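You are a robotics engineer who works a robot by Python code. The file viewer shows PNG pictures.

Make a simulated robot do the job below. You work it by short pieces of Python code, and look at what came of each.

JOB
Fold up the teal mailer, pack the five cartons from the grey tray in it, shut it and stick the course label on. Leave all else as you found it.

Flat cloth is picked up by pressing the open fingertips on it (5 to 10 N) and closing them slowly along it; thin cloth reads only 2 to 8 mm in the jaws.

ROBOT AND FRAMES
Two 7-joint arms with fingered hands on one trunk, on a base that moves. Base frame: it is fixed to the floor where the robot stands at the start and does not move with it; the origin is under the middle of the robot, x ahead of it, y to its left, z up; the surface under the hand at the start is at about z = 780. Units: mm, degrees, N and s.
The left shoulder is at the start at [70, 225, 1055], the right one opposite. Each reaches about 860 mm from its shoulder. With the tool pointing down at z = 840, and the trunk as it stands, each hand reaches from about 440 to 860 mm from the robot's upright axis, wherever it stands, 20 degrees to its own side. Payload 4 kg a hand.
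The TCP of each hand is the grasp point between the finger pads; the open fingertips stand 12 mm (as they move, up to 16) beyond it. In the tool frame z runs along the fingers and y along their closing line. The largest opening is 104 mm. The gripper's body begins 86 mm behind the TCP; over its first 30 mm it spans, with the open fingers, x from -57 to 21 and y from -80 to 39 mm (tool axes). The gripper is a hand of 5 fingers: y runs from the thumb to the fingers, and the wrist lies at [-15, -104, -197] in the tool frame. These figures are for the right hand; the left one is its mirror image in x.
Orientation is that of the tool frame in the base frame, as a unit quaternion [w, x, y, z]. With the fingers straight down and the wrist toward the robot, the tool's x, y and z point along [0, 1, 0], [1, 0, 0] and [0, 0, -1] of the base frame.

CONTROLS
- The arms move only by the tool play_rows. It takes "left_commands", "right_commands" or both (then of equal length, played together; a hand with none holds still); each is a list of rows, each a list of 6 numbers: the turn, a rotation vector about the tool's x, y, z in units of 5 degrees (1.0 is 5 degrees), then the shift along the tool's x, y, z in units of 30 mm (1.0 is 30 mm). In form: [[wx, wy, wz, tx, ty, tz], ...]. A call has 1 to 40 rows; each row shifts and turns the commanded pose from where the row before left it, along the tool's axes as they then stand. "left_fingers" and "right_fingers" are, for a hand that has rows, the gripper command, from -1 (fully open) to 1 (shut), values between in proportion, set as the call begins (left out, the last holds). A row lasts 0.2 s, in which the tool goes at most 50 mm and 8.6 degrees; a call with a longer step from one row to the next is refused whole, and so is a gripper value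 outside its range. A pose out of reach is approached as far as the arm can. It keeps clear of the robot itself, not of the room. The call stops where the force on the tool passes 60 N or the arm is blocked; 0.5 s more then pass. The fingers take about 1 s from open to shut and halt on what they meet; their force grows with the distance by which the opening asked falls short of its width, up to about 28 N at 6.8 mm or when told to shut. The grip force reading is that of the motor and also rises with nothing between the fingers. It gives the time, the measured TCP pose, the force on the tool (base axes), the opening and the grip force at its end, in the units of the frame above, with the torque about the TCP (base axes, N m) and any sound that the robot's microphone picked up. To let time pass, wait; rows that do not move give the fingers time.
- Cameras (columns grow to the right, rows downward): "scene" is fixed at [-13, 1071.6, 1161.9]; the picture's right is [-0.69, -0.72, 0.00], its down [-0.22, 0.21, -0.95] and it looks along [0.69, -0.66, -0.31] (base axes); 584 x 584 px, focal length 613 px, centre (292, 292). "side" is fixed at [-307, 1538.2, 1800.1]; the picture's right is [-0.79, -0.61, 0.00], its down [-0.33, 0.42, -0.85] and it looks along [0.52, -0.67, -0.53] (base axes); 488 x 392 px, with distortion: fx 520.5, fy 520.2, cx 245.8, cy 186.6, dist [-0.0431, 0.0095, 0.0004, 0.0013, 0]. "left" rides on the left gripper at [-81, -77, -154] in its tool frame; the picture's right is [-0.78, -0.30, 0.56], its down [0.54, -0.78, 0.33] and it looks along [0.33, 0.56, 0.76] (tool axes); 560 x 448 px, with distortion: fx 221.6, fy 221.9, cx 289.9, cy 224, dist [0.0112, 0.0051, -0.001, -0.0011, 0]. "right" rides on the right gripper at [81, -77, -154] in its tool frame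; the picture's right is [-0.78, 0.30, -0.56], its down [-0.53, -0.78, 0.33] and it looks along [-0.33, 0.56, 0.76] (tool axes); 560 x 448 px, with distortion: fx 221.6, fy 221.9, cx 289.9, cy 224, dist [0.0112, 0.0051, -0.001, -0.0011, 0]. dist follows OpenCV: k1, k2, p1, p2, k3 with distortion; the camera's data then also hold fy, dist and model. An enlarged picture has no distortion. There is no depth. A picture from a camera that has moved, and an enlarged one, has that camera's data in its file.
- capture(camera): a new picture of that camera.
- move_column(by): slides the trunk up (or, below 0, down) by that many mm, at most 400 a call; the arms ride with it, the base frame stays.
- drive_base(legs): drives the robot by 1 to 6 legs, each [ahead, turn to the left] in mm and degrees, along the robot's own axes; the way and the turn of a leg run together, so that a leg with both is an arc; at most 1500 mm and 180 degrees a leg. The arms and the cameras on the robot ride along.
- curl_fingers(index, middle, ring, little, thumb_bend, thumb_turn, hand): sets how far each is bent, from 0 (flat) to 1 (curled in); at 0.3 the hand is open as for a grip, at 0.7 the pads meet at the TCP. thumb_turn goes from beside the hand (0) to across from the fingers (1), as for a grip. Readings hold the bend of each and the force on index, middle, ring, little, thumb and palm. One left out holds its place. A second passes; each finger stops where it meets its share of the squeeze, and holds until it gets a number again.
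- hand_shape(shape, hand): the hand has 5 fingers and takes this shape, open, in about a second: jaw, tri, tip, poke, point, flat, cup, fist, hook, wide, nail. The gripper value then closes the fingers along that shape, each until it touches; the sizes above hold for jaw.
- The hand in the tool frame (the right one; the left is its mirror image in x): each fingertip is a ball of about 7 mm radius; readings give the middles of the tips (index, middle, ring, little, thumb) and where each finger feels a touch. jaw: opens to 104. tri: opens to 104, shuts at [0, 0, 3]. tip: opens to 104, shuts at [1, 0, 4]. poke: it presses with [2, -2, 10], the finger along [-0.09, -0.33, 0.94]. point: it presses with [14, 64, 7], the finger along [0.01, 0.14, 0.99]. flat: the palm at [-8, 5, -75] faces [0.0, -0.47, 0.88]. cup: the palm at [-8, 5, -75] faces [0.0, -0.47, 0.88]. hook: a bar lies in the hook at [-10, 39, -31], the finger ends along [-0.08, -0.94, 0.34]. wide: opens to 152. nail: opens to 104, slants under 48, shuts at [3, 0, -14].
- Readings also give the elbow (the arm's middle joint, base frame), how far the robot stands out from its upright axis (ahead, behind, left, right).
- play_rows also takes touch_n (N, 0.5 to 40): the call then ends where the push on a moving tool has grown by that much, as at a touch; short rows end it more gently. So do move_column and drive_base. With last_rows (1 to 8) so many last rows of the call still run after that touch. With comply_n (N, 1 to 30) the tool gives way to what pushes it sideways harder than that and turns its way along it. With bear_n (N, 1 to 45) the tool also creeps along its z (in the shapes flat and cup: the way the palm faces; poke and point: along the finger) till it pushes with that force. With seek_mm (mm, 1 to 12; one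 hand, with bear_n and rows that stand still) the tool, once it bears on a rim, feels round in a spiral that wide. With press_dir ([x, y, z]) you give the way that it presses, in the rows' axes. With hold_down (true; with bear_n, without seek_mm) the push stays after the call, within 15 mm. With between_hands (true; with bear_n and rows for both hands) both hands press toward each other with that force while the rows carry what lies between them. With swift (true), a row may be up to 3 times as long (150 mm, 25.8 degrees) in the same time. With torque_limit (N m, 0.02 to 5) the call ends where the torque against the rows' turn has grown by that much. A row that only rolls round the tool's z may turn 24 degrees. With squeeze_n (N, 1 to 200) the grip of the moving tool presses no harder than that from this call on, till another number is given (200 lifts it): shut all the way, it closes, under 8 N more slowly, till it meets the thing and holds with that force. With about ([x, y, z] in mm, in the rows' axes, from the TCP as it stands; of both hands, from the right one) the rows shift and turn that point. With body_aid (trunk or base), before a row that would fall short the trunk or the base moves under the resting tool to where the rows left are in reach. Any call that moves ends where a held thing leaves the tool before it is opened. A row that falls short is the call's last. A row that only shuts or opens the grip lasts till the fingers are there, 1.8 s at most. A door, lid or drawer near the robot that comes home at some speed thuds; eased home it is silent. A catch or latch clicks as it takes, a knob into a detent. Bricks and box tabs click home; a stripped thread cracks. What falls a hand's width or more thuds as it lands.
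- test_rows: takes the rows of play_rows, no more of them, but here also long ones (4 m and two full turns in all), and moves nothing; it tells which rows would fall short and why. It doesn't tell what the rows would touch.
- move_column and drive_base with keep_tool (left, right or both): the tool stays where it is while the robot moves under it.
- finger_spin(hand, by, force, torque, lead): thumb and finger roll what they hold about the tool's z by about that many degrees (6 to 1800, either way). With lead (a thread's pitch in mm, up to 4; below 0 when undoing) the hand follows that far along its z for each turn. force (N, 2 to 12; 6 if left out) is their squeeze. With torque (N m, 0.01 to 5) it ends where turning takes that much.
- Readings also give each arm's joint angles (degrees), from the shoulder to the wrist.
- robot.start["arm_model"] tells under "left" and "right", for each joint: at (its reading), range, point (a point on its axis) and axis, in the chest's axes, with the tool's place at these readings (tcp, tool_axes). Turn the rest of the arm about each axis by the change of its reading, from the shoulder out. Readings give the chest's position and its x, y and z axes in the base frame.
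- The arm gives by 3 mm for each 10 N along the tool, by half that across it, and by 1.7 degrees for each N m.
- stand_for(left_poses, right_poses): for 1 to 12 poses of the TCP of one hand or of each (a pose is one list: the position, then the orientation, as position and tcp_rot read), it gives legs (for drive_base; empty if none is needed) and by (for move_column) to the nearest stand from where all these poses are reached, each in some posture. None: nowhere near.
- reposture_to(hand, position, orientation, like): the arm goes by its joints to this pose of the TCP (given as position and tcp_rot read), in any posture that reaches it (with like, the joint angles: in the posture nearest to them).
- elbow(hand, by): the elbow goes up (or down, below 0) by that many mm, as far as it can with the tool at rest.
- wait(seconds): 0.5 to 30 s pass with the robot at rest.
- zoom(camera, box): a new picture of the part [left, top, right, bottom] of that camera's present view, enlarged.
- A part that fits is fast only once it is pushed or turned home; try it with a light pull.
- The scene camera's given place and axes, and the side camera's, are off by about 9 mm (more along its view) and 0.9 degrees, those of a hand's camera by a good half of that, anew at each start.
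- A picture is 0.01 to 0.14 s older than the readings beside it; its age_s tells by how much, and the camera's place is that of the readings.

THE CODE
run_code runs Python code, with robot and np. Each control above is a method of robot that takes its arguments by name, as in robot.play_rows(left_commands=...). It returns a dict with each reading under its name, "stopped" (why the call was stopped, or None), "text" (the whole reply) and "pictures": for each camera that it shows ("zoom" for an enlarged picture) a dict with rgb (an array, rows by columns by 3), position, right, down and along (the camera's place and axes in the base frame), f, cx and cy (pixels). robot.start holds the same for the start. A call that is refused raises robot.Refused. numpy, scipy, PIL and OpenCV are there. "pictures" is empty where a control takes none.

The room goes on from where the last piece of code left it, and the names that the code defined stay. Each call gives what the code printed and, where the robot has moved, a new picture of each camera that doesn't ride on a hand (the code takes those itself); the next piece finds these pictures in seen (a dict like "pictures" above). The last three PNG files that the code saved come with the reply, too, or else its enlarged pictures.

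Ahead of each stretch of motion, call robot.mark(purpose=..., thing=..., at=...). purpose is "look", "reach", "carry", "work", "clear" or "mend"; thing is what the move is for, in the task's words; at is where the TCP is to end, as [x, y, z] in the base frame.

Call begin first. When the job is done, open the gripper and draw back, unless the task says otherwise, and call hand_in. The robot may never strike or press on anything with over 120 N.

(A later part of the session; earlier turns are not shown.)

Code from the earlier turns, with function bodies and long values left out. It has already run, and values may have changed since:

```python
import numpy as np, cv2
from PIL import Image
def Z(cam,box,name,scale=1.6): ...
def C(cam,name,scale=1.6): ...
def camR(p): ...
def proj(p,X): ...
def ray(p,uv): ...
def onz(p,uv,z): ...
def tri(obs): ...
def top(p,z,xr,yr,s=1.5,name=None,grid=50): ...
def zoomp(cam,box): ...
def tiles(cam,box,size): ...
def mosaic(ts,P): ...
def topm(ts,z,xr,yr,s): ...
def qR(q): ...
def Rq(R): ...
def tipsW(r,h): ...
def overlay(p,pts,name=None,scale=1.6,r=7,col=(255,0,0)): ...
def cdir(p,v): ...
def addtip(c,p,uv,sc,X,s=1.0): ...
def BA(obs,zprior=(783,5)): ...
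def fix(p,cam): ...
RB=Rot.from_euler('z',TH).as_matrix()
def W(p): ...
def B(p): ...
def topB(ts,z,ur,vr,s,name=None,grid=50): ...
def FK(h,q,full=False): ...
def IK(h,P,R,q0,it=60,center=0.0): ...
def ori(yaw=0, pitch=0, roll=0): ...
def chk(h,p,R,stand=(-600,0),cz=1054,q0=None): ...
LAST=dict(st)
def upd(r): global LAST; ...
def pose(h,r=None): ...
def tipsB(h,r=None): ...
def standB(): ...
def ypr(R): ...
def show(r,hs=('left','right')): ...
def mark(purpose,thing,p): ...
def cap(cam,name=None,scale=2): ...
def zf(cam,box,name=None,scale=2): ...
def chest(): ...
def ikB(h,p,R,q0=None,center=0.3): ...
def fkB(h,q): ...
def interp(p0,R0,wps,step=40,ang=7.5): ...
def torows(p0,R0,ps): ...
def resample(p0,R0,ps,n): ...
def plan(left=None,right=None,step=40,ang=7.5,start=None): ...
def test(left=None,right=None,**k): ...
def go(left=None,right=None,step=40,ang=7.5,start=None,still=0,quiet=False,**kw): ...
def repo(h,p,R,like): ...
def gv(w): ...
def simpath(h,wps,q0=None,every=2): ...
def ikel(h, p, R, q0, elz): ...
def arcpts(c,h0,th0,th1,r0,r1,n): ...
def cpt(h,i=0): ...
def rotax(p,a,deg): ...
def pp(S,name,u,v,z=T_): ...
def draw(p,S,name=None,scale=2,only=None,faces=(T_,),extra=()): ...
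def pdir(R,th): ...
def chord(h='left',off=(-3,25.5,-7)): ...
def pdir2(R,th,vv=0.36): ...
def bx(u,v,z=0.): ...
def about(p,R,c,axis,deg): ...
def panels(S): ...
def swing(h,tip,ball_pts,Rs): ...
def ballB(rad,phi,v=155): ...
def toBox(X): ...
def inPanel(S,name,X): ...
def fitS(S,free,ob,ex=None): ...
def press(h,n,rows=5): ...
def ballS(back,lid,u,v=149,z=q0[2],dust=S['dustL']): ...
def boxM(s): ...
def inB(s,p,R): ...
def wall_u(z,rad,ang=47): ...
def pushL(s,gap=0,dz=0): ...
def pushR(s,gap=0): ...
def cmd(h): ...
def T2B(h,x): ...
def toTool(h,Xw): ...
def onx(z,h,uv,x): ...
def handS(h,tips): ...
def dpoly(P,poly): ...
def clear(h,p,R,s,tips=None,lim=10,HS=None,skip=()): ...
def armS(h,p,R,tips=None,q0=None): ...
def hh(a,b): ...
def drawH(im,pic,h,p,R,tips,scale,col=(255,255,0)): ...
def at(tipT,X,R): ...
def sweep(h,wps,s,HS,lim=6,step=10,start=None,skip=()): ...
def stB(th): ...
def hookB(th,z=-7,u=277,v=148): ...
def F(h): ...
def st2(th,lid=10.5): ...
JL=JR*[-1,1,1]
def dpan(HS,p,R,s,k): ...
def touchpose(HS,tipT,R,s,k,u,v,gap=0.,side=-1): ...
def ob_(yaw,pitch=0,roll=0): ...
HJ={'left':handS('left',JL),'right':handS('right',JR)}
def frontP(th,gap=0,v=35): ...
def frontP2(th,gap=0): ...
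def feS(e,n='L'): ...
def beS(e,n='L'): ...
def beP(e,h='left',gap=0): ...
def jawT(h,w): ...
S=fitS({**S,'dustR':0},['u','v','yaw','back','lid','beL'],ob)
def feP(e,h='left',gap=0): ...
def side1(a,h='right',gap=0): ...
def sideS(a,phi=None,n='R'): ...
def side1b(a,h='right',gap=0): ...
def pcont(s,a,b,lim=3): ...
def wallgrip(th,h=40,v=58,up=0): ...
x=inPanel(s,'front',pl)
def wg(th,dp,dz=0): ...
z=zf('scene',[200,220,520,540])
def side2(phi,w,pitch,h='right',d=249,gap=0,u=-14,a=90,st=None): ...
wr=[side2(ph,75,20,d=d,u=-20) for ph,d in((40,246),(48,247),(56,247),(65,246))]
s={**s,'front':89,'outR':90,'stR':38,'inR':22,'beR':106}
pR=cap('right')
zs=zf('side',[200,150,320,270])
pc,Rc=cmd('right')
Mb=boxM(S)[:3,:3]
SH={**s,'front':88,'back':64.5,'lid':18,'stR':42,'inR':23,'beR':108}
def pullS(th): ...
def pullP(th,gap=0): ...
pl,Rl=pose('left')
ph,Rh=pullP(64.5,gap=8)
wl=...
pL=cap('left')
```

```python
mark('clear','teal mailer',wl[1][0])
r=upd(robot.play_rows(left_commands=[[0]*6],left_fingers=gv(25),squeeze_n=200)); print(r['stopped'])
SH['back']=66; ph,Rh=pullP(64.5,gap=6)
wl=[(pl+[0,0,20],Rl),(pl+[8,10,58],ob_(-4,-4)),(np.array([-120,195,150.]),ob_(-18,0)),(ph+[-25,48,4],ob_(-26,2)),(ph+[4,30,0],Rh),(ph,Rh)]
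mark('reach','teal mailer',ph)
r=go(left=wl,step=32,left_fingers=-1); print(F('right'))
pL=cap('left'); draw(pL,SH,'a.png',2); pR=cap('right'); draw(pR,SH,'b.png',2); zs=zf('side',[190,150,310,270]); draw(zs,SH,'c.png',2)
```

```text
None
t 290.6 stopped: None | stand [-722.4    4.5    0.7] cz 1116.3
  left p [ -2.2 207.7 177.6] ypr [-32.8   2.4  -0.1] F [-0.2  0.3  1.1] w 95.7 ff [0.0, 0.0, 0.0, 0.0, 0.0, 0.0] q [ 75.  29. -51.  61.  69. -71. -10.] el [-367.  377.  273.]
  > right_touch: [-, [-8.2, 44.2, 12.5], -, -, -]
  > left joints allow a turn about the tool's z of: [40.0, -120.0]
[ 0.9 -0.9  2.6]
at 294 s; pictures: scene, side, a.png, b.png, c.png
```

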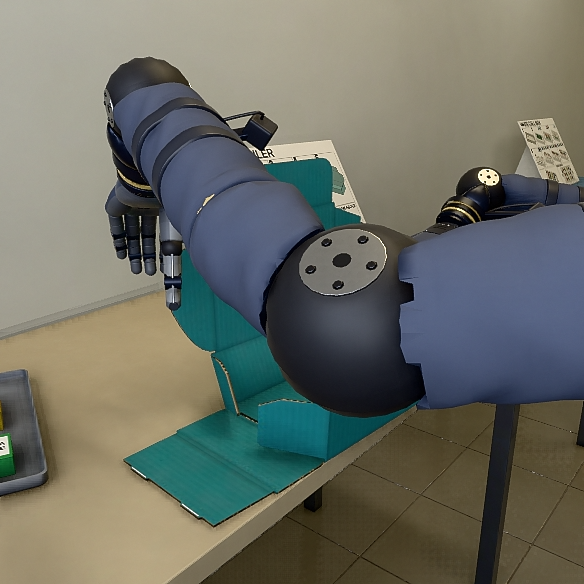

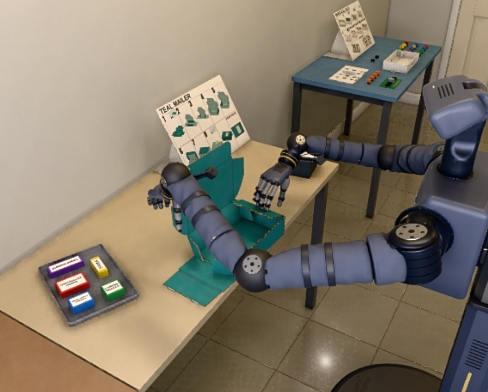

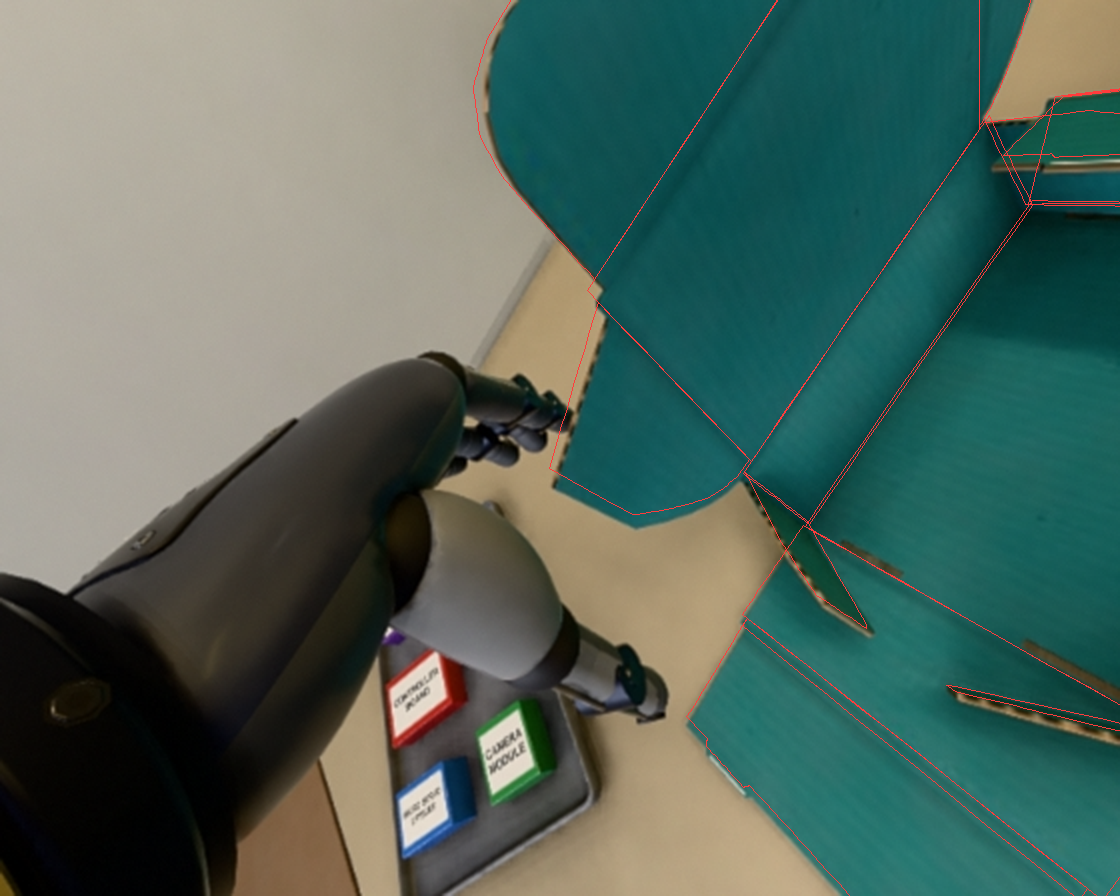

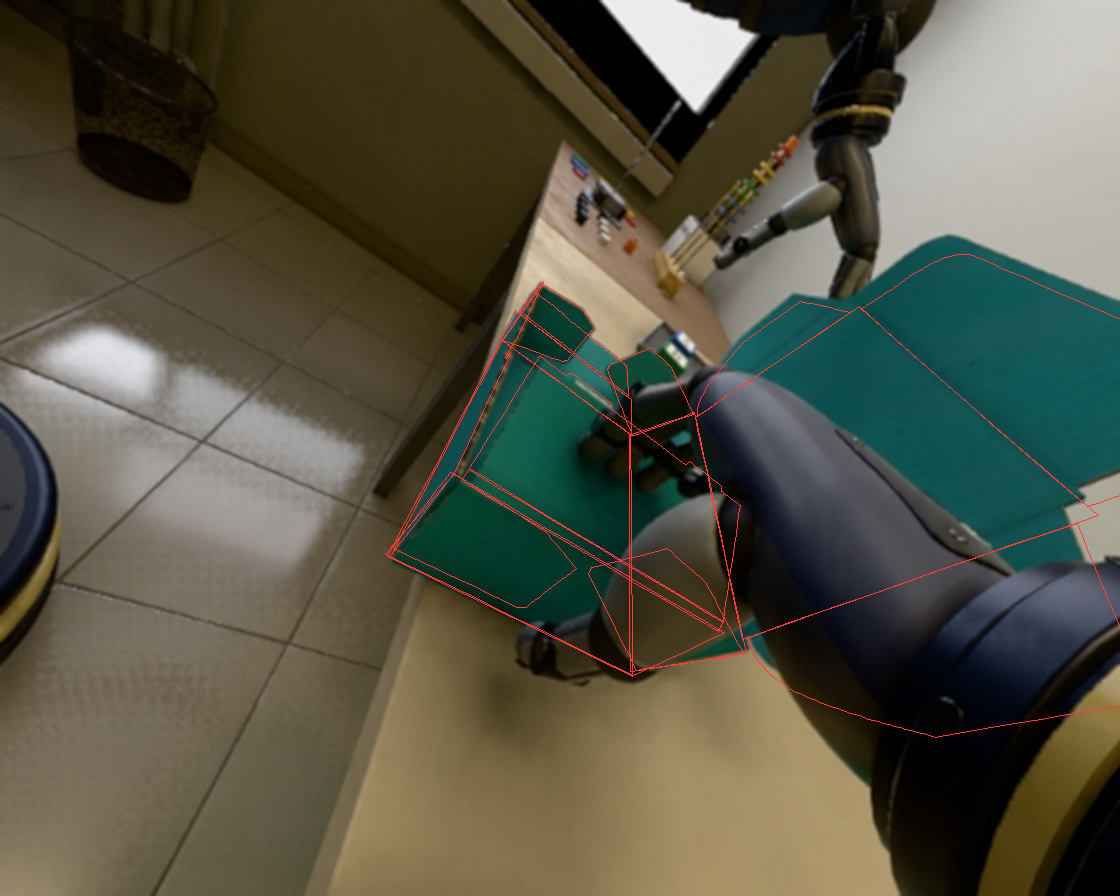

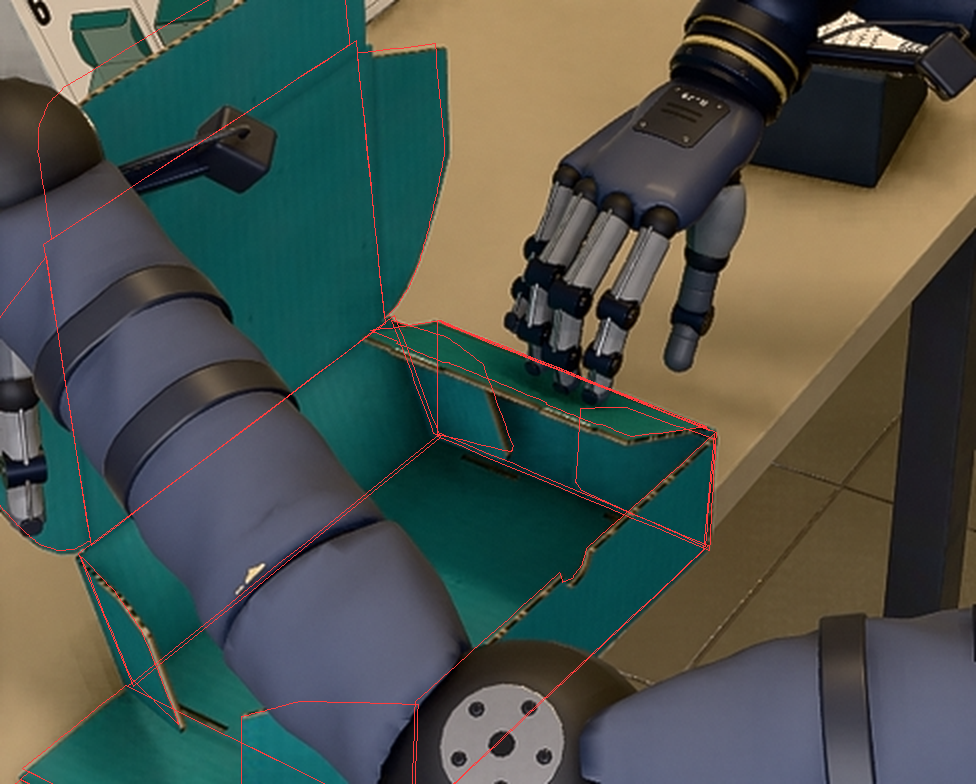

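```python
pc,Rc=cmd('right')
TH=(67,70,73,76,79,82,85)
wl=[pullP(t) for t in TH]; wr=[(pc+Mb@np.array([0,.3*i,-.8*(i+1)]),Rc) for i in range(len(TH))]
mark('work','teal mailer',wl[-1][0])
r=go(left=wl,right=wr,step=20,still=2,start={'right':(pc,Rc)})
s={**pullS(84),'stR':48,'inR':27}
pL=cap('left'); draw(pL,s,'a.png',2); pR=cap('right'); draw(pR,s,'b.png',2); zs=zf('side',[190,150,310,270]); draw(zs,s,'c.png',2)
```

```text
t 298.5 stopped: None | stand [ -722.4     4.5 -3830.9 -4002.8 -4174.7 -4346.6 -4518.5 -4690.4 -4862.2] cz 1116.5
  left p [-103.6  214.4  176.8] ypr [-33.2   7.    0.4] F [ 0.4  0.3 -0.5] w 95.7 ff [0.2, 0.1, 0.1, 0.0, 0.0, 0.0] q [ 64.  46. -48.  96.  69. -69.   5.] el [-440.  461.  243.]
  right p [-160.5  -99.    80.3] ypr [85.2 20.2  0. ] F [ 0.1 -0.5  3. ] w 74.7 ff [0.1, 2.7, 0.0, 0.1, 0.0, 0.1] q [ 53.  39. -50.  83. 108. -66. -60.] el [-427. -413.  188.]
  > left_mean force: [0.02, 0.3, 0.4]
  > right_mean force: [0.1, -0.33, 2.88]
  > right_touch: [-, [-8.4, 44.3, 12.2], -, -, -]
  > left joints allow a turn about the tool's z of: [110.0, -180.0]
  > right joints allow a turn about the tool's z of: [210.0, -120.0]
at 302 s; pictures: scene, side, a.png, b.png, c.png
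```

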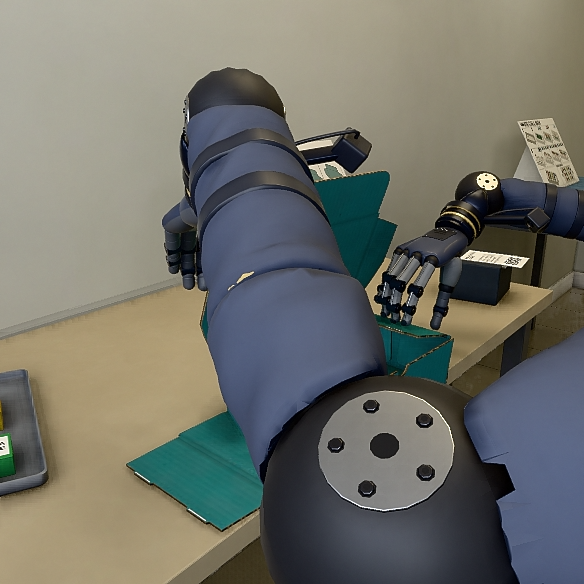

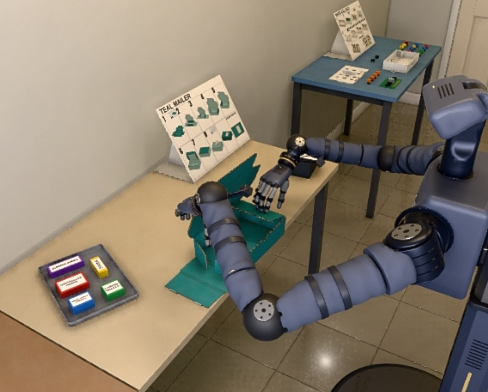

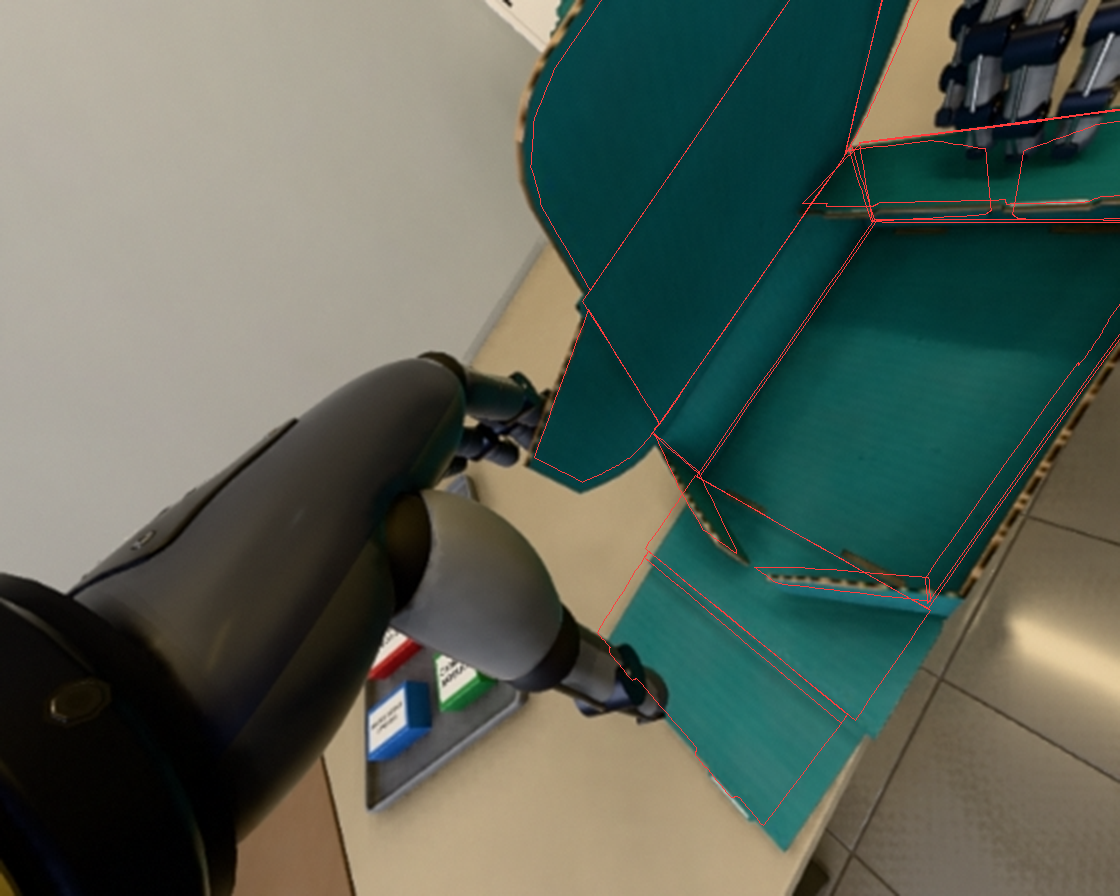

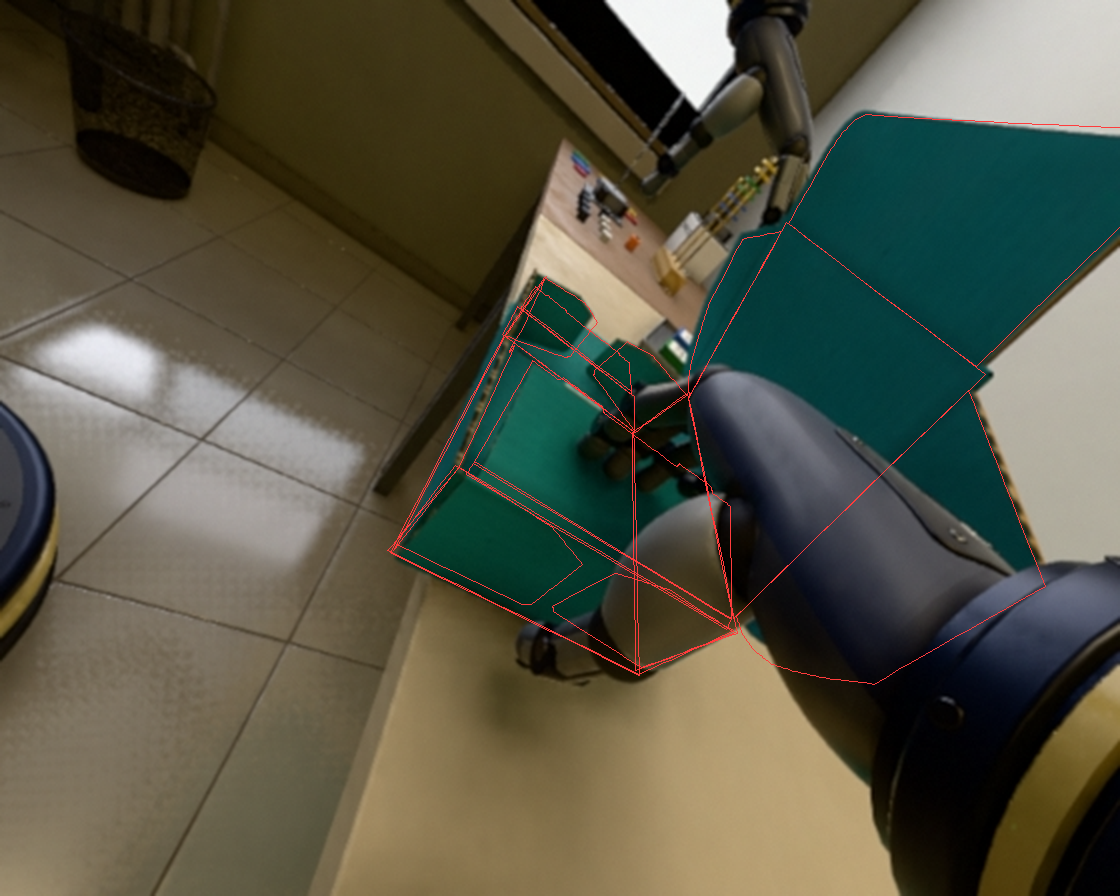

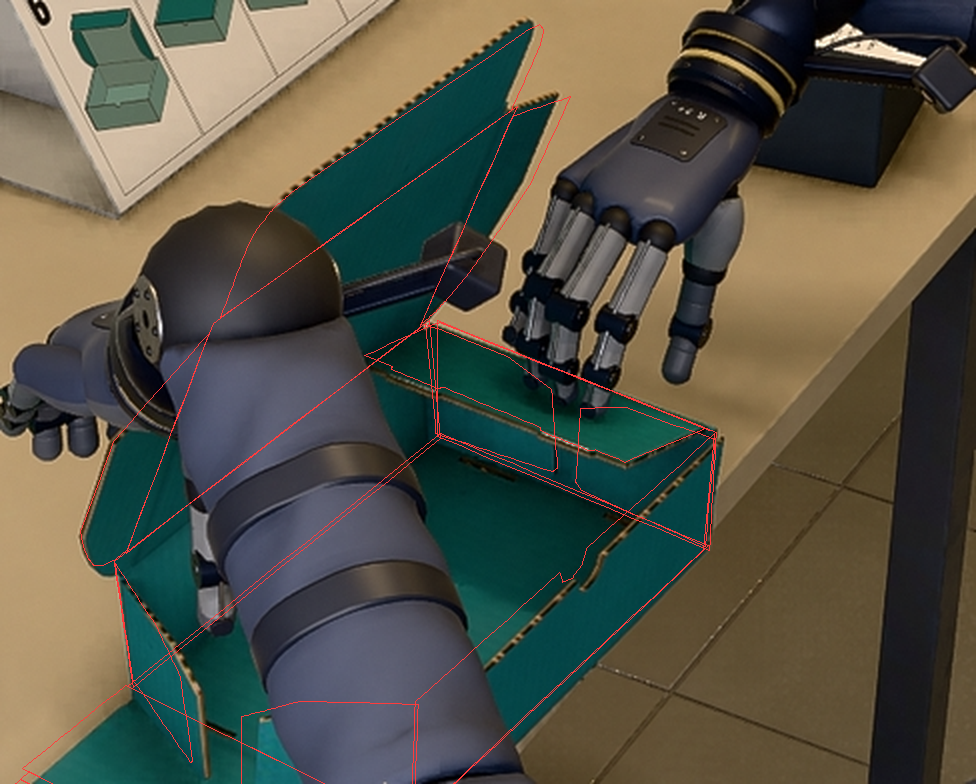

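```python
TH=float(np.arctan2(RB[1,0],RB[0,0])); print(standB())
z2=zf('side',[232,185,286,239]); z2s=Image.fromarray(z2['rgb']).resize((976,976),Image.LANCZOS); z2s=z2s.point(lambda x:min(255,int(255*(x/255)**0.6))); z2s.save('a.png')
pS=cap('scene')
ob=[(pS,1,(126,464),'inL',75.5,273),(pS,1,(222,530),'inL',-75.5,273),(pL,2,(786,850),'inL',-75.5,273),(pL,2,(903,588),'base',-60,121),(pL,2,(958,600),'front',-152.5,123),(zs,2,(720,440),'front',-152.5,-123),(zs,2,(628,462),'inR',-75.5,-273,0),(zs,2,(368,368),'inR',75.5,-273,0),
(pL,2,(528,462),'dustL',283,176.5),(zs,2,(556,95),'dustR',283,-176.5),(zs,2,(113,563),'back',152.2,123),(pL,2,(658,440),'back',152.2,123),(pR,2,(390,556),'outR',-82.7,-125.5,0),(pR,2,(460,478),'outR',-82.7,-197,0),(zs,2,(205,775),'beL',85.5,199)]
s=fitS(s,['u','v','yaw','front','back','lid','outR','stR','inR','beL'],ob,ex=lambda s:[(s['stR']-1.7*s['inR'])*.05])
draw(zs,s,'c.png',2); draw(pL,s,'b.png',2); print(clear('right',*pose('right'),s,lim=12),[inPanel(s,'inR',x).round(1) for x in tipsB('right')],[toBox(x).round() for x in tipsB('right')])
```

```text
[-722.4    4.5    0.7]
{'u': -121.45, 'v': 29.88, 'yaw': -3.23, 'front': 84.07, 'back': 83.21, 'lid': 25.77, 'outR': 87.51, 'stR': 50.52, 'inR': 31.8, 'beL': 61.77} res [1.5 0.9 1.8 1.2 1.8 1.8 2.2 2.6 1.9 1.7 4.3 3.3 1.5 1.4 1.3] [-0.2]
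{'mT>inR': -0.1, 'iT>inR': -0.0, 'rT>inR': 3.9, 'm3>inR': 5.7, 'i3>inR': 6.5, 'r3>inR': 10.0} [array([ -36.1, -242.3,   -7. ]), array([ -18.8, -242.4,   -6.9]), array([  -1.8, -240.5,  -10.9]), array([  13.4, -238.3,  -25.5]), array([ -32.7, -152.1,    7.9])] [array([-37., -85.,  92.]), array([-19., -85.,  92.]), array([ -2., -87.,  96.]), array([ 13., -91., 110.]), array([ -31., -172.,   61.])]
at 305 s; pictures: a.png, c.png, b.png
```

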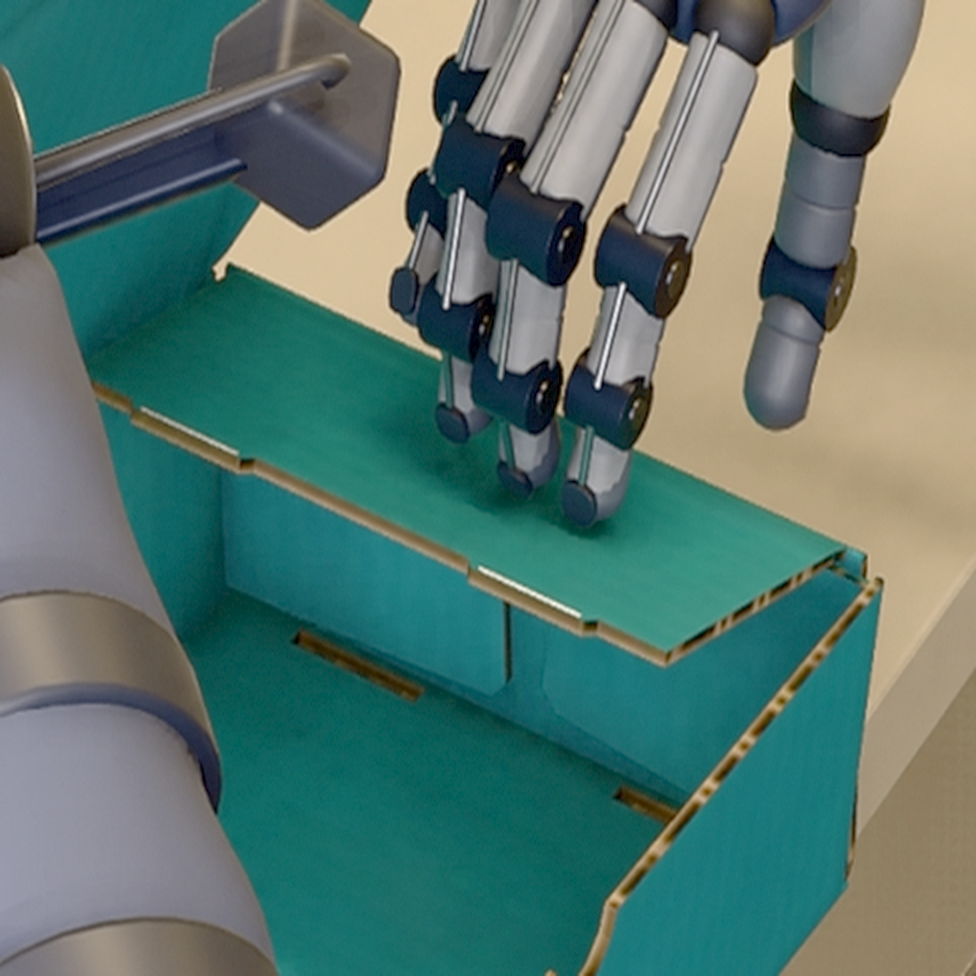

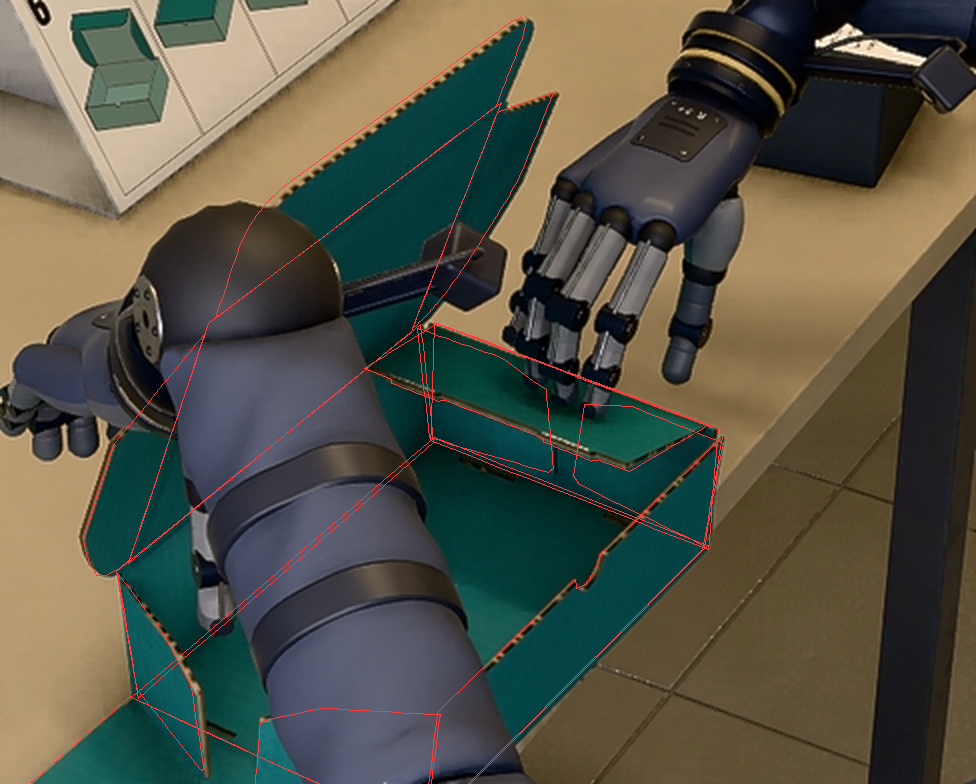

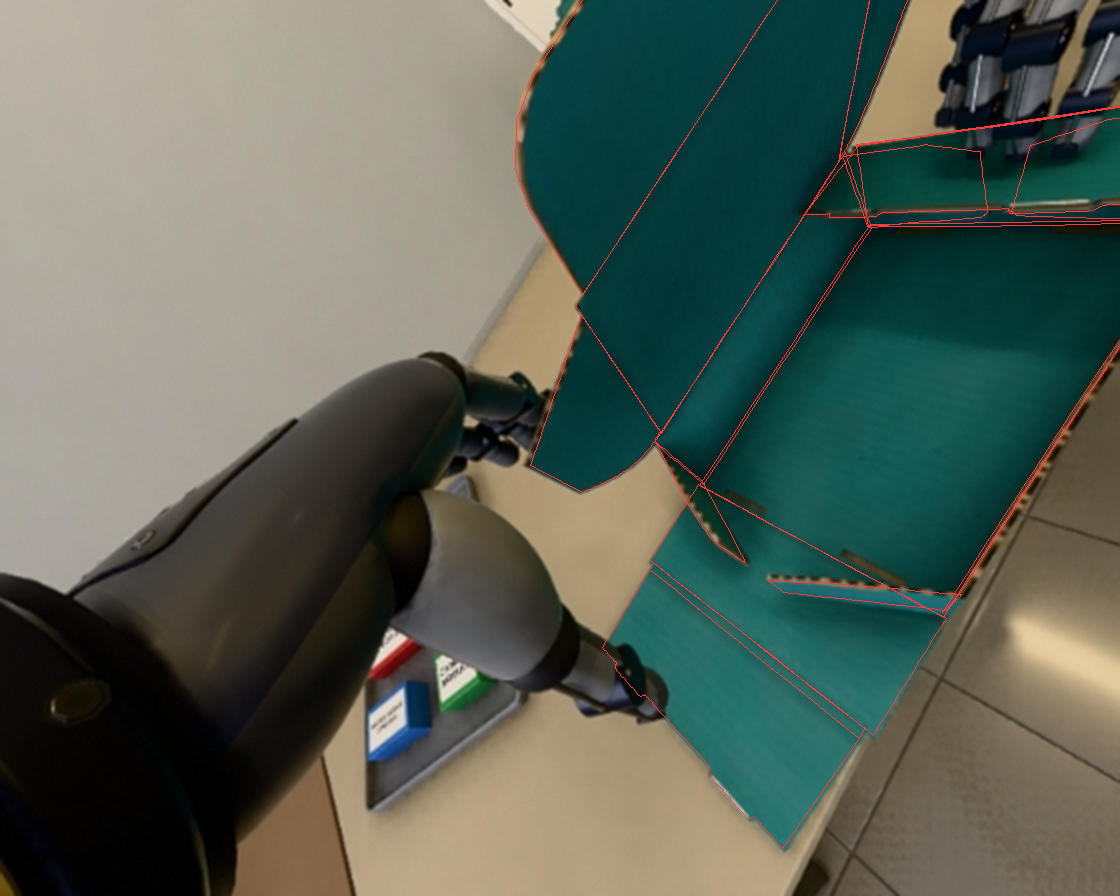

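```python
S.update(u=-121.45,v=29.88,yaw=-3.23)
print(S)
print(s)
import inspect
```

```text
{'u': -121.45, 'v': 29.88, 'yaw': -3.23, 'back': 63, 'lid': 21, 'dustL': 3, 'dustR': 0, 'front': 65, 'feL': 60, 'beL': 61, 'beR': 60, 'feR': 60}
{'u': -121.45, 'v': 29.88, 'yaw': -3.23, 'back': 83.21, 'lid': 25.77, 'dustL': np.float64(5.0), 'dustR': 0, 'front': 84.07, 'feL': 60, 'beL': 61.77, 'beR': np.float64(91.0), 'feR': 90, 'outR': 87.51, 'stR': 50.52, 'inR': 31.8}
at 305 s; pictures: none, as the robot has not moved
```

```python
pS=zf('side',[190,150,310,270],'a.png',2)
pR=cap('right','b.png',2)
pL=cap('left','c.png',2)
```

```text
at 309 s; pictures: a.png, b.png, c.png
```

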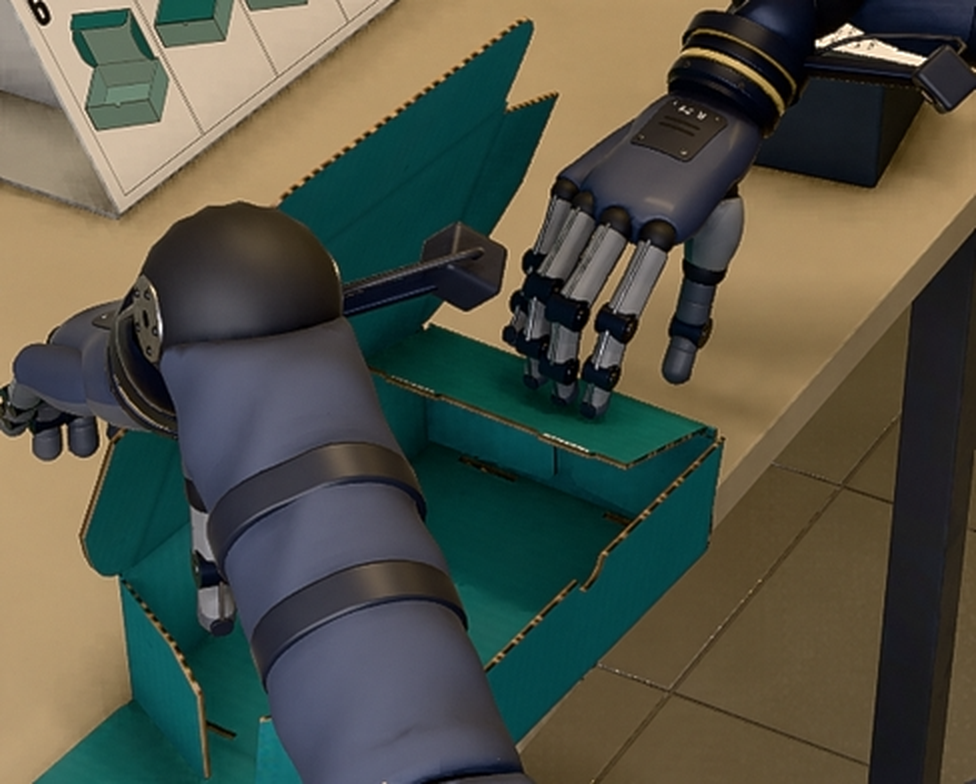

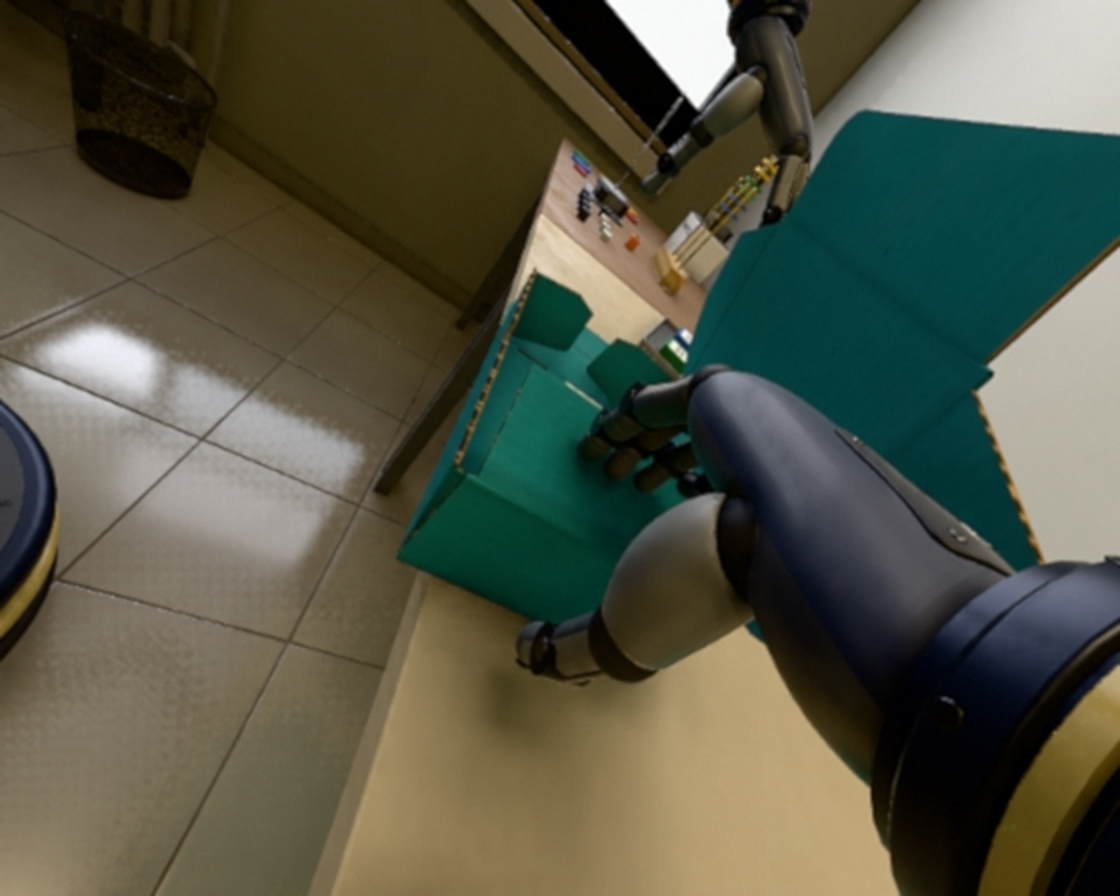

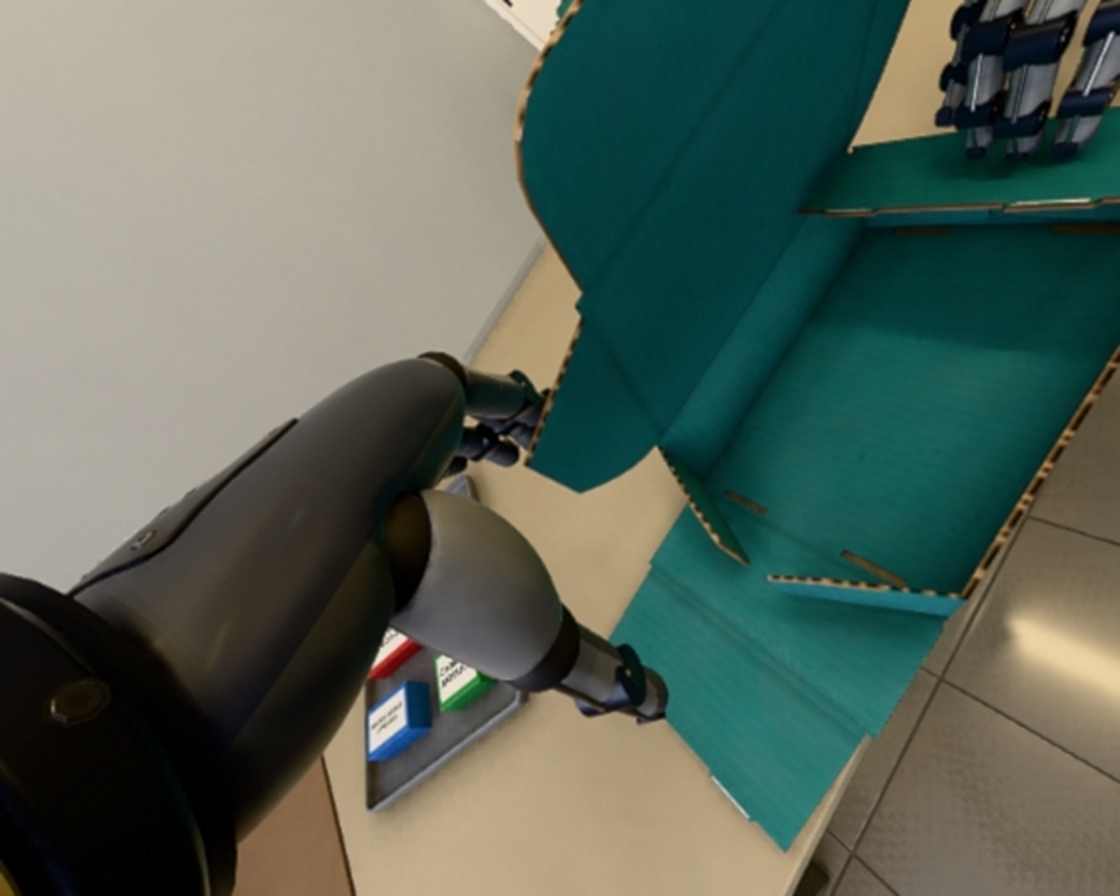

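```python
S.update(s)
print({k:np.round(v[1],1).tolist() for k,v in panels(S).items() if k in('inR','stR','outR','feR','beR','inL')})
print(pcont(S,'inR','front'),pcont(S,'inR','back'),pcont(S,'inR','lid'),pcont(S,'inR','dustR'))
print('tips',np.round([toBox(x) for x in tipsB('right')],1))
pc,Rc=cmd('right'); print('cmd',toBox(pc),ypr(Rc),'meas',toBox(pose('right')[0]))
def sR(phi,a=90,n='R'):
    st=np.interp(phi,[0,35,60,82,120,180],[0,20,38,50,75,90]); return {**S,'out'+n:a,'st'+n:st,'in'+n:phi-st+90-a,'front':88,'back':88,'fe'+n:90,'be'+n:90}
for phi,w,pt,d in [(95,60,20,246),(105,58,16,246),(105,56,18,246),(120,50,8,246),(120,48,8,246),(135,44,0,246),(135,42,2,246),(150,33,-5,246),(165,20,-6,244),(180,6,0,242)]:
    p,R=side2(phi,w,pt,d=d,u=-16); HS=handS('right',jawT('right',w)); T=jawT('right',w)
    print(phi,w,pt,'tcp',toBox(p).round(1),'tip',toBox(p+R@T[1]).round(1),'th',toBox(p+R@T[4]).round(1),clear('right',p,R,sR(phi),HS=HS,lim=6))
```

```text
{'inL': [[-78.7, 203.0], [-75.5, 273.0], [-59.0, 273.0], [-57.0, 276.5], [-30.0, 276.5], [-28.0, 273.0], [28.0, 273.0], [30.0, 276.5], [57.0, 276.5], [59.0, 273.0], [75.5, 273.0], [78.7, 203.0]], 'feR': [[-85.0, -123.0], [-85.0, -196.5], [-88.5, -200.0], [-134.5, -200.0], [-146.5, -174.0], [-150.5, -123.0]], 'beR': [[84.7, -123.0], [84.7, -196.5], [88.2, -200.0], [134.2, -200.0], [146.2, -174.0], [150.2, -123.0]], 'outR': [[-82.7, -125.5], [-82.7, -197.0], [82.7, -197.0], [82.7, -125.5]], 'stR': [[-78.7, -197.0], [-78.7, -203.0], [78.7, -203.0], [78.7, -197.0]], 'inR': [[-78.7, -203.0], [-75.5, -273.0], [-59.0, -273.0], [-57.0, -276.5], [-30.0, -276.5], [-28.0, -273.0], [28.0, -273.0], [30.0, -276.5], [57.0, -276.5], [59.0, -273.0], [75.5, -273.0], [78.7, -203.0]]}
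('inR', 'front', 9.4, array([ -78.7, -203. ,    2.8])) ('inR', 'back', 10.2, array([  78.7, -203. ,    2.8])) ('inR', 'lid', 5.9, array([  75.5, -273. ,    0. ])) ('inR', 'dustR', 6.8, array([  78.3, -211.8,    0. ]))
tips [[ -36.1  -86.9   92. ]
 [ -18.8  -86.9   92. ]
 [  -1.8  -89.4   95.6]
 [  13.4  -94.2  109.6]
 [ -32.7 -173.1   61.5]]
cmd [ -31.2 -131.5   81.1] [85.8 20.2 -0.5] meas [ -31.7 -130.9   80.3]
95 60 20 tcp [ -27.  -113.5   73.4] tip [-16.  -76.1  78.7] th [ -27.  -147.2   54.9] {'mT>inR': -1.9, 'iT>inR': -1.4, 'rT>inR': 2.0, 'm3>inR': 4.5, 'i3>inR': 5.0}
105 58 16 tcp [ -27.  -112.5   68.1] tip [-16.  -75.8  70.4] th [ -27.  -146.5   52.2] {'mT>inR': -1.7, 'iT>inR': -1.3, 'rT>inR': 2.0, 'm3>inR': 4.6, 'i3>inR': 5.0}
105 56 18 tcp [ -27.  -111.4   67.2] tip [-16.  -75.7  70.5] th [ -27.  -143.8   50.4] {'mT>inR': -1.7, 'iT>inR': -1.3, 'rT>inR': 2.0, 'm3>inR': 4.7, 'i3>inR': 4.9}
120 50 8 tcp [-27.  -93.4  91.8] tip [-16.  -60.6  88.4] th [ -27.  -125.2   81.3] {'tT>stR': -1.7, 'tT>inR': 0.0, 'tT>outR': 0.1, 'palm>dustR': 2.1, 'palm>lid': 3.4}
120 48 8 tcp [-27.  -91.5  93.5] tip [-16.  -59.7  89.9] th [ -27.  -122.3   83. ] {'tT>stR': -0.7, 'tT>inR': -0.2, 'palm>dustR': 1.6, 'tT>outR': 2.0, 'palm>lid': 2.8}
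135 44 0 tcp [-27.  -86.4  81.3] tip [-16.  -57.4  73.5] th [ -27.  -116.4   75.3] {'tT>inR': -6.5, 'tT>stR': -4.9, 'flange>dustR': -1.0, 'tT>outR': -0.2, 't2>stR': 1.9, 't2>inR': 1.9, 'tT>feR': 2.0, 'flange>lid': 2.1, 'flange>tuck': 3.2, 'palm>dustR': 3.5, 'palm>lid': 4.6}
135 42 2 tcp [-27.  -85.6  80.3] tip [-16.  -57.3  73.5] th [ -27.  -114.3   73.3] {'tT>inR': -6.5, 'tT>stR': -3.3, 'flange>dustR': -1.2, 't2>inR': 0.5, 't2>stR': 0.8, 'tT>outR': 1.5, 'tT>feR': 1.8, 'palm>dustR': 4.5, 'flange>lid': 5.0, 't2>outR': 5.4, 'palm>lid': 5.5}
150 33 -5 tcp [-27.  -82.   66.4] tip [-16.  -59.3  57. ] th [ -27.  -106.9   62.8] {'flange>lid': -7.6, 'flange>dustR': -7.2, 'flange>tuck': -5.7, 'tT>inR': -4.2, 't2>inR': 0.9, 't2>stR': 4.5}
165 20 -6 tcp [-27.  -84.2  50.9] tip [-16.  -68.   42.7] th [ -27.  -102.6   47.8] {'flange>dustR': -5.5, 'flange>lid': -2.9, 'flange>tuck': -0.2, 'tT>inR': 0.0, 't2>inR': 2.4}
180 6 0 tcp [-27.  -89.7  36.8] tip [-16.  -79.7  31.9] th [ -27.  -100.7   33.1] {'t2>inR': 0.0, 't2>stR': 1.2, 'flange>dustR': 2.1, 't2>feR': 4.9, 't2>outR': 5.9}
at 312 s; pictures: scene, side
```

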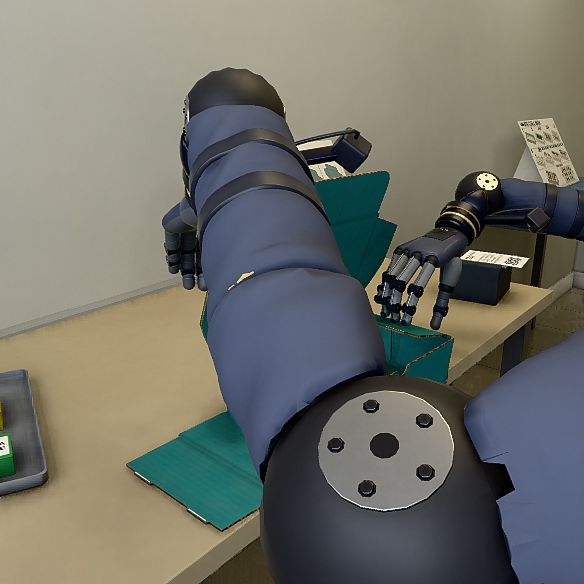

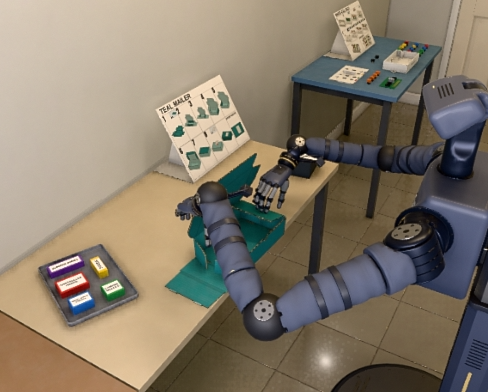

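```python
def roll_(phi,w,pt,h='right',d=246,u=-16,a=90,dz=0):
    n,sg=('L',1) if h=='left' else ('R',-1); T=jawT(h,w); T[:4,2]-=2
    X=pp(sR(phi,a,n),'in'+n,u,sg*d,-7+dz); R=ob_(-sg*90,pt); return X-R@T[1],R
for phi,w,pt,d in [(95,58,20,246),(95,52,20,246),(105,52,16,246),(105,50,16,248),(120,46,8,246),(120,46,8,248),(135,40,0,246),(135,42,2,248),(150,31,-3,246),(165,20,-4,244),(180,7,0,242)]:
    p,R=roll_(phi,w,pt,d=d); HS=handS('right',jawT('right',w)); T=jawT('right',w)
    print(phi,w,pt,'tcp',toBox(p).round(1),'tip',toBox(p+R@T[1]).round(1),'th',toBox(p+R@T[4]).round(1),clear('right',p,R,sR(phi),HS=HS,lim=7))
print(LAST['right_fingertips'],jawT('right',75))
```

```text
95 58 20 tcp [ -27.  -112.7   73.9] tip [-16.  -76.1  78.8] th [ -27.  -145.4   55.7] {'mT>inR': -1.8, 'iT>inR': -1.3, 'rT>inR': 2.1, 'm3>inR': 4.5, 'i3>inR': 5.1}
95 52 20 tcp [ -27.  -109.8   74.9] tip [-16.  -76.1  78.8] th [ -27.  -139.7   57.7] {'mT>inR': -1.8, 'iT>inR': -1.4, 'rT>inR': 2.1, 'tT>outR': 4.5, 'm3>inR': 4.5, 'i3>inR': 5.1}
105 52 16 tcp [ -27.  -109.7   69. ] tip [-16.  -75.8  70.5] th [ -27.  -140.7   53.9] {'mT>inR': -1.7, 'iT>inR': -1.3, 'rT>inR': 2.1, 'm3>inR': 4.7, 'i3>inR': 5.0, 'tT>outR': 5.5}
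105 50 16 tcp [ -27.  -106.8   68.8] tip [-16.  -73.9  70. ] th [ -27.  -136.9   53.9] {'mT>inR': -1.7, 'iT>inR': -1.3, 'tT>outR': 1.7, 'rT>inR': 2.1, 't2>outR': 3.7, 'tT>feR': 4.2, 'm3>inR': 4.7, 'i3>inR': 5.0, 't2>feR': 6.2, 't2>stR': 6.3}
120 46 8 tcp [ -27.  -108.8   61.9] tip [-16.  -78.   58.2] th [ -27.  -138.7   51.6] {'mT>inR': -1.6, 'iT>inR': -1.2, 'flange>dustR': 1.3, 'rT>inR': 2.0, 'tT>outR': 3.5, 't2>outR': 4.3, 'm3>inR': 4.8, 'i3>inR': 4.9, 'tT>feR': 6.0, 't2>stR': 6.0, 't2>feR': 6.8}
120 46 8 tcp [ -27.  -107.1   60.9] tip [-16.  -76.3  57.2] th [ -27.  -136.9   50.6] {'mT>inR': -1.6, 'iT>inR': -1.2, 'flange>dustR': 0.8, 'tT>outR': 1.7, 'rT>inR': 2.0, 't2>outR': 2.6, 'tT>feR': 4.2, 't2>stR': 4.4, 'm3>inR': 4.8, 'i3>inR': 4.9, 't2>feR': 5.1}
135 40 0 tcp [ -27.  -110.3   55.3] tip [-16.  -83.3  47.6] th [ -27.  -138.3   49.4] {'flange>dustR': -1.5, 'mT>inR': -1.4, 'iT>inR': -1.2, 'rT>inR': 2.0, 't2>outR': 2.2, 'tT>outR': 3.1, 't2>stR': 3.5, 'i3>inR': 4.8, 'm3>inR': 4.9, 't2>feR': 5.0, 'tT>feR': 5.6}
135 42 2 tcp [ -27. -110.   53.] tip [-16.  -81.8  46.2] th [ -27.  -138.8   46. ] {'mT>inR': -1.4, 'iT>inR': -1.1, 'flange>dustR': -0.8, 'rT>inR': 2.0, 't2>outR': 3.2, 'tT>outR': 3.6, 't2>stR': 4.2, 'i3>inR': 4.7, 'm3>inR': 4.9, 't2>feR': 5.9, 'tT>feR': 6.1}
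150 31 -3 tcp [ -27.  -113.    47.1] tip [-16.  -90.9  38.6] th [ -27.  -136.7   42.7] {'flange>dustR': -1.7, 'mT>inR': -1.1, 'iT>inR': -0.9, 't2>outR': 0.1, 't2>stR': 1.4, 'tT>outR': 1.5, 'rT>inR': 1.8, 't2>feR': 3.0, 'tT>feR': 4.0, 'i3>inR': 4.5, 'm3>inR': 5.0, 't2>inR': 6.3}
165 20 -4 tcp [ -27.  -117.4   41.5] tip [ -16.  -100.9   33.9] th [ -27.  -135.7   37.8] {'mT>inR': -0.7, 'flange>dustR': -0.6, 'iT>inR': -0.6, 't2>outR': 0.1, 'tT>outR': 0.5, 't2>stR': 1.5, 'rT>inR': 1.6, 't2>feR': 2.7, 'tT>feR': 3.0, 'i3>inR': 4.2, 'm3>inR': 5.0, 't2>inR': 6.1, 'lT>inR': 6.9}
180 7 0 tcp [ -27.  -121.6   36.9] tip [ -16.  -111.1   31.9] th [ -27.  -133.1   33.1] {'tT>outR': -2.1, 't2>outR': -0.7, 'iT>inR': 0.0, 'mT>inR': -0.0, 'tT>feR': 0.4, 'rT>inR': 1.0, 't2>feR': 1.8, 'flange>dustR': 2.5, 'lT>inR': 2.7, 'iT>feR': 3.5, 'mT>feR': 3.5, 'i3>inR': 3.6, 'tT>inR': 3.9, 't2>stR': 4.2, 'm3>inR': 4.6, 'l3>inR': 4.9, 't2>inR': 5.4, 'rT>beR': 5.7, 'r3>inR': 5.7, 'rT>feR': 5.8, 'iT>outR': 6.0, 'mT>outR': 6.0, 'lT>beR': 6.2}
[[5.6, 45.2, 4.1], [-11.7, 45.7, 4.3], [-28.8, 45.0, 0.2], [-44.1, 45.7, -14.4], [-0.2, -46.1, 3.1]] [[  6.   44.5   6.5]
 [-11.   44.5   7.2]
 [-27.7  45.5   3.3]
 [-42.7  43.9 -13.5]
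 [  0.  -45.5   5.1]]
at 312 s; pictures: none, as the robot has not moved
```

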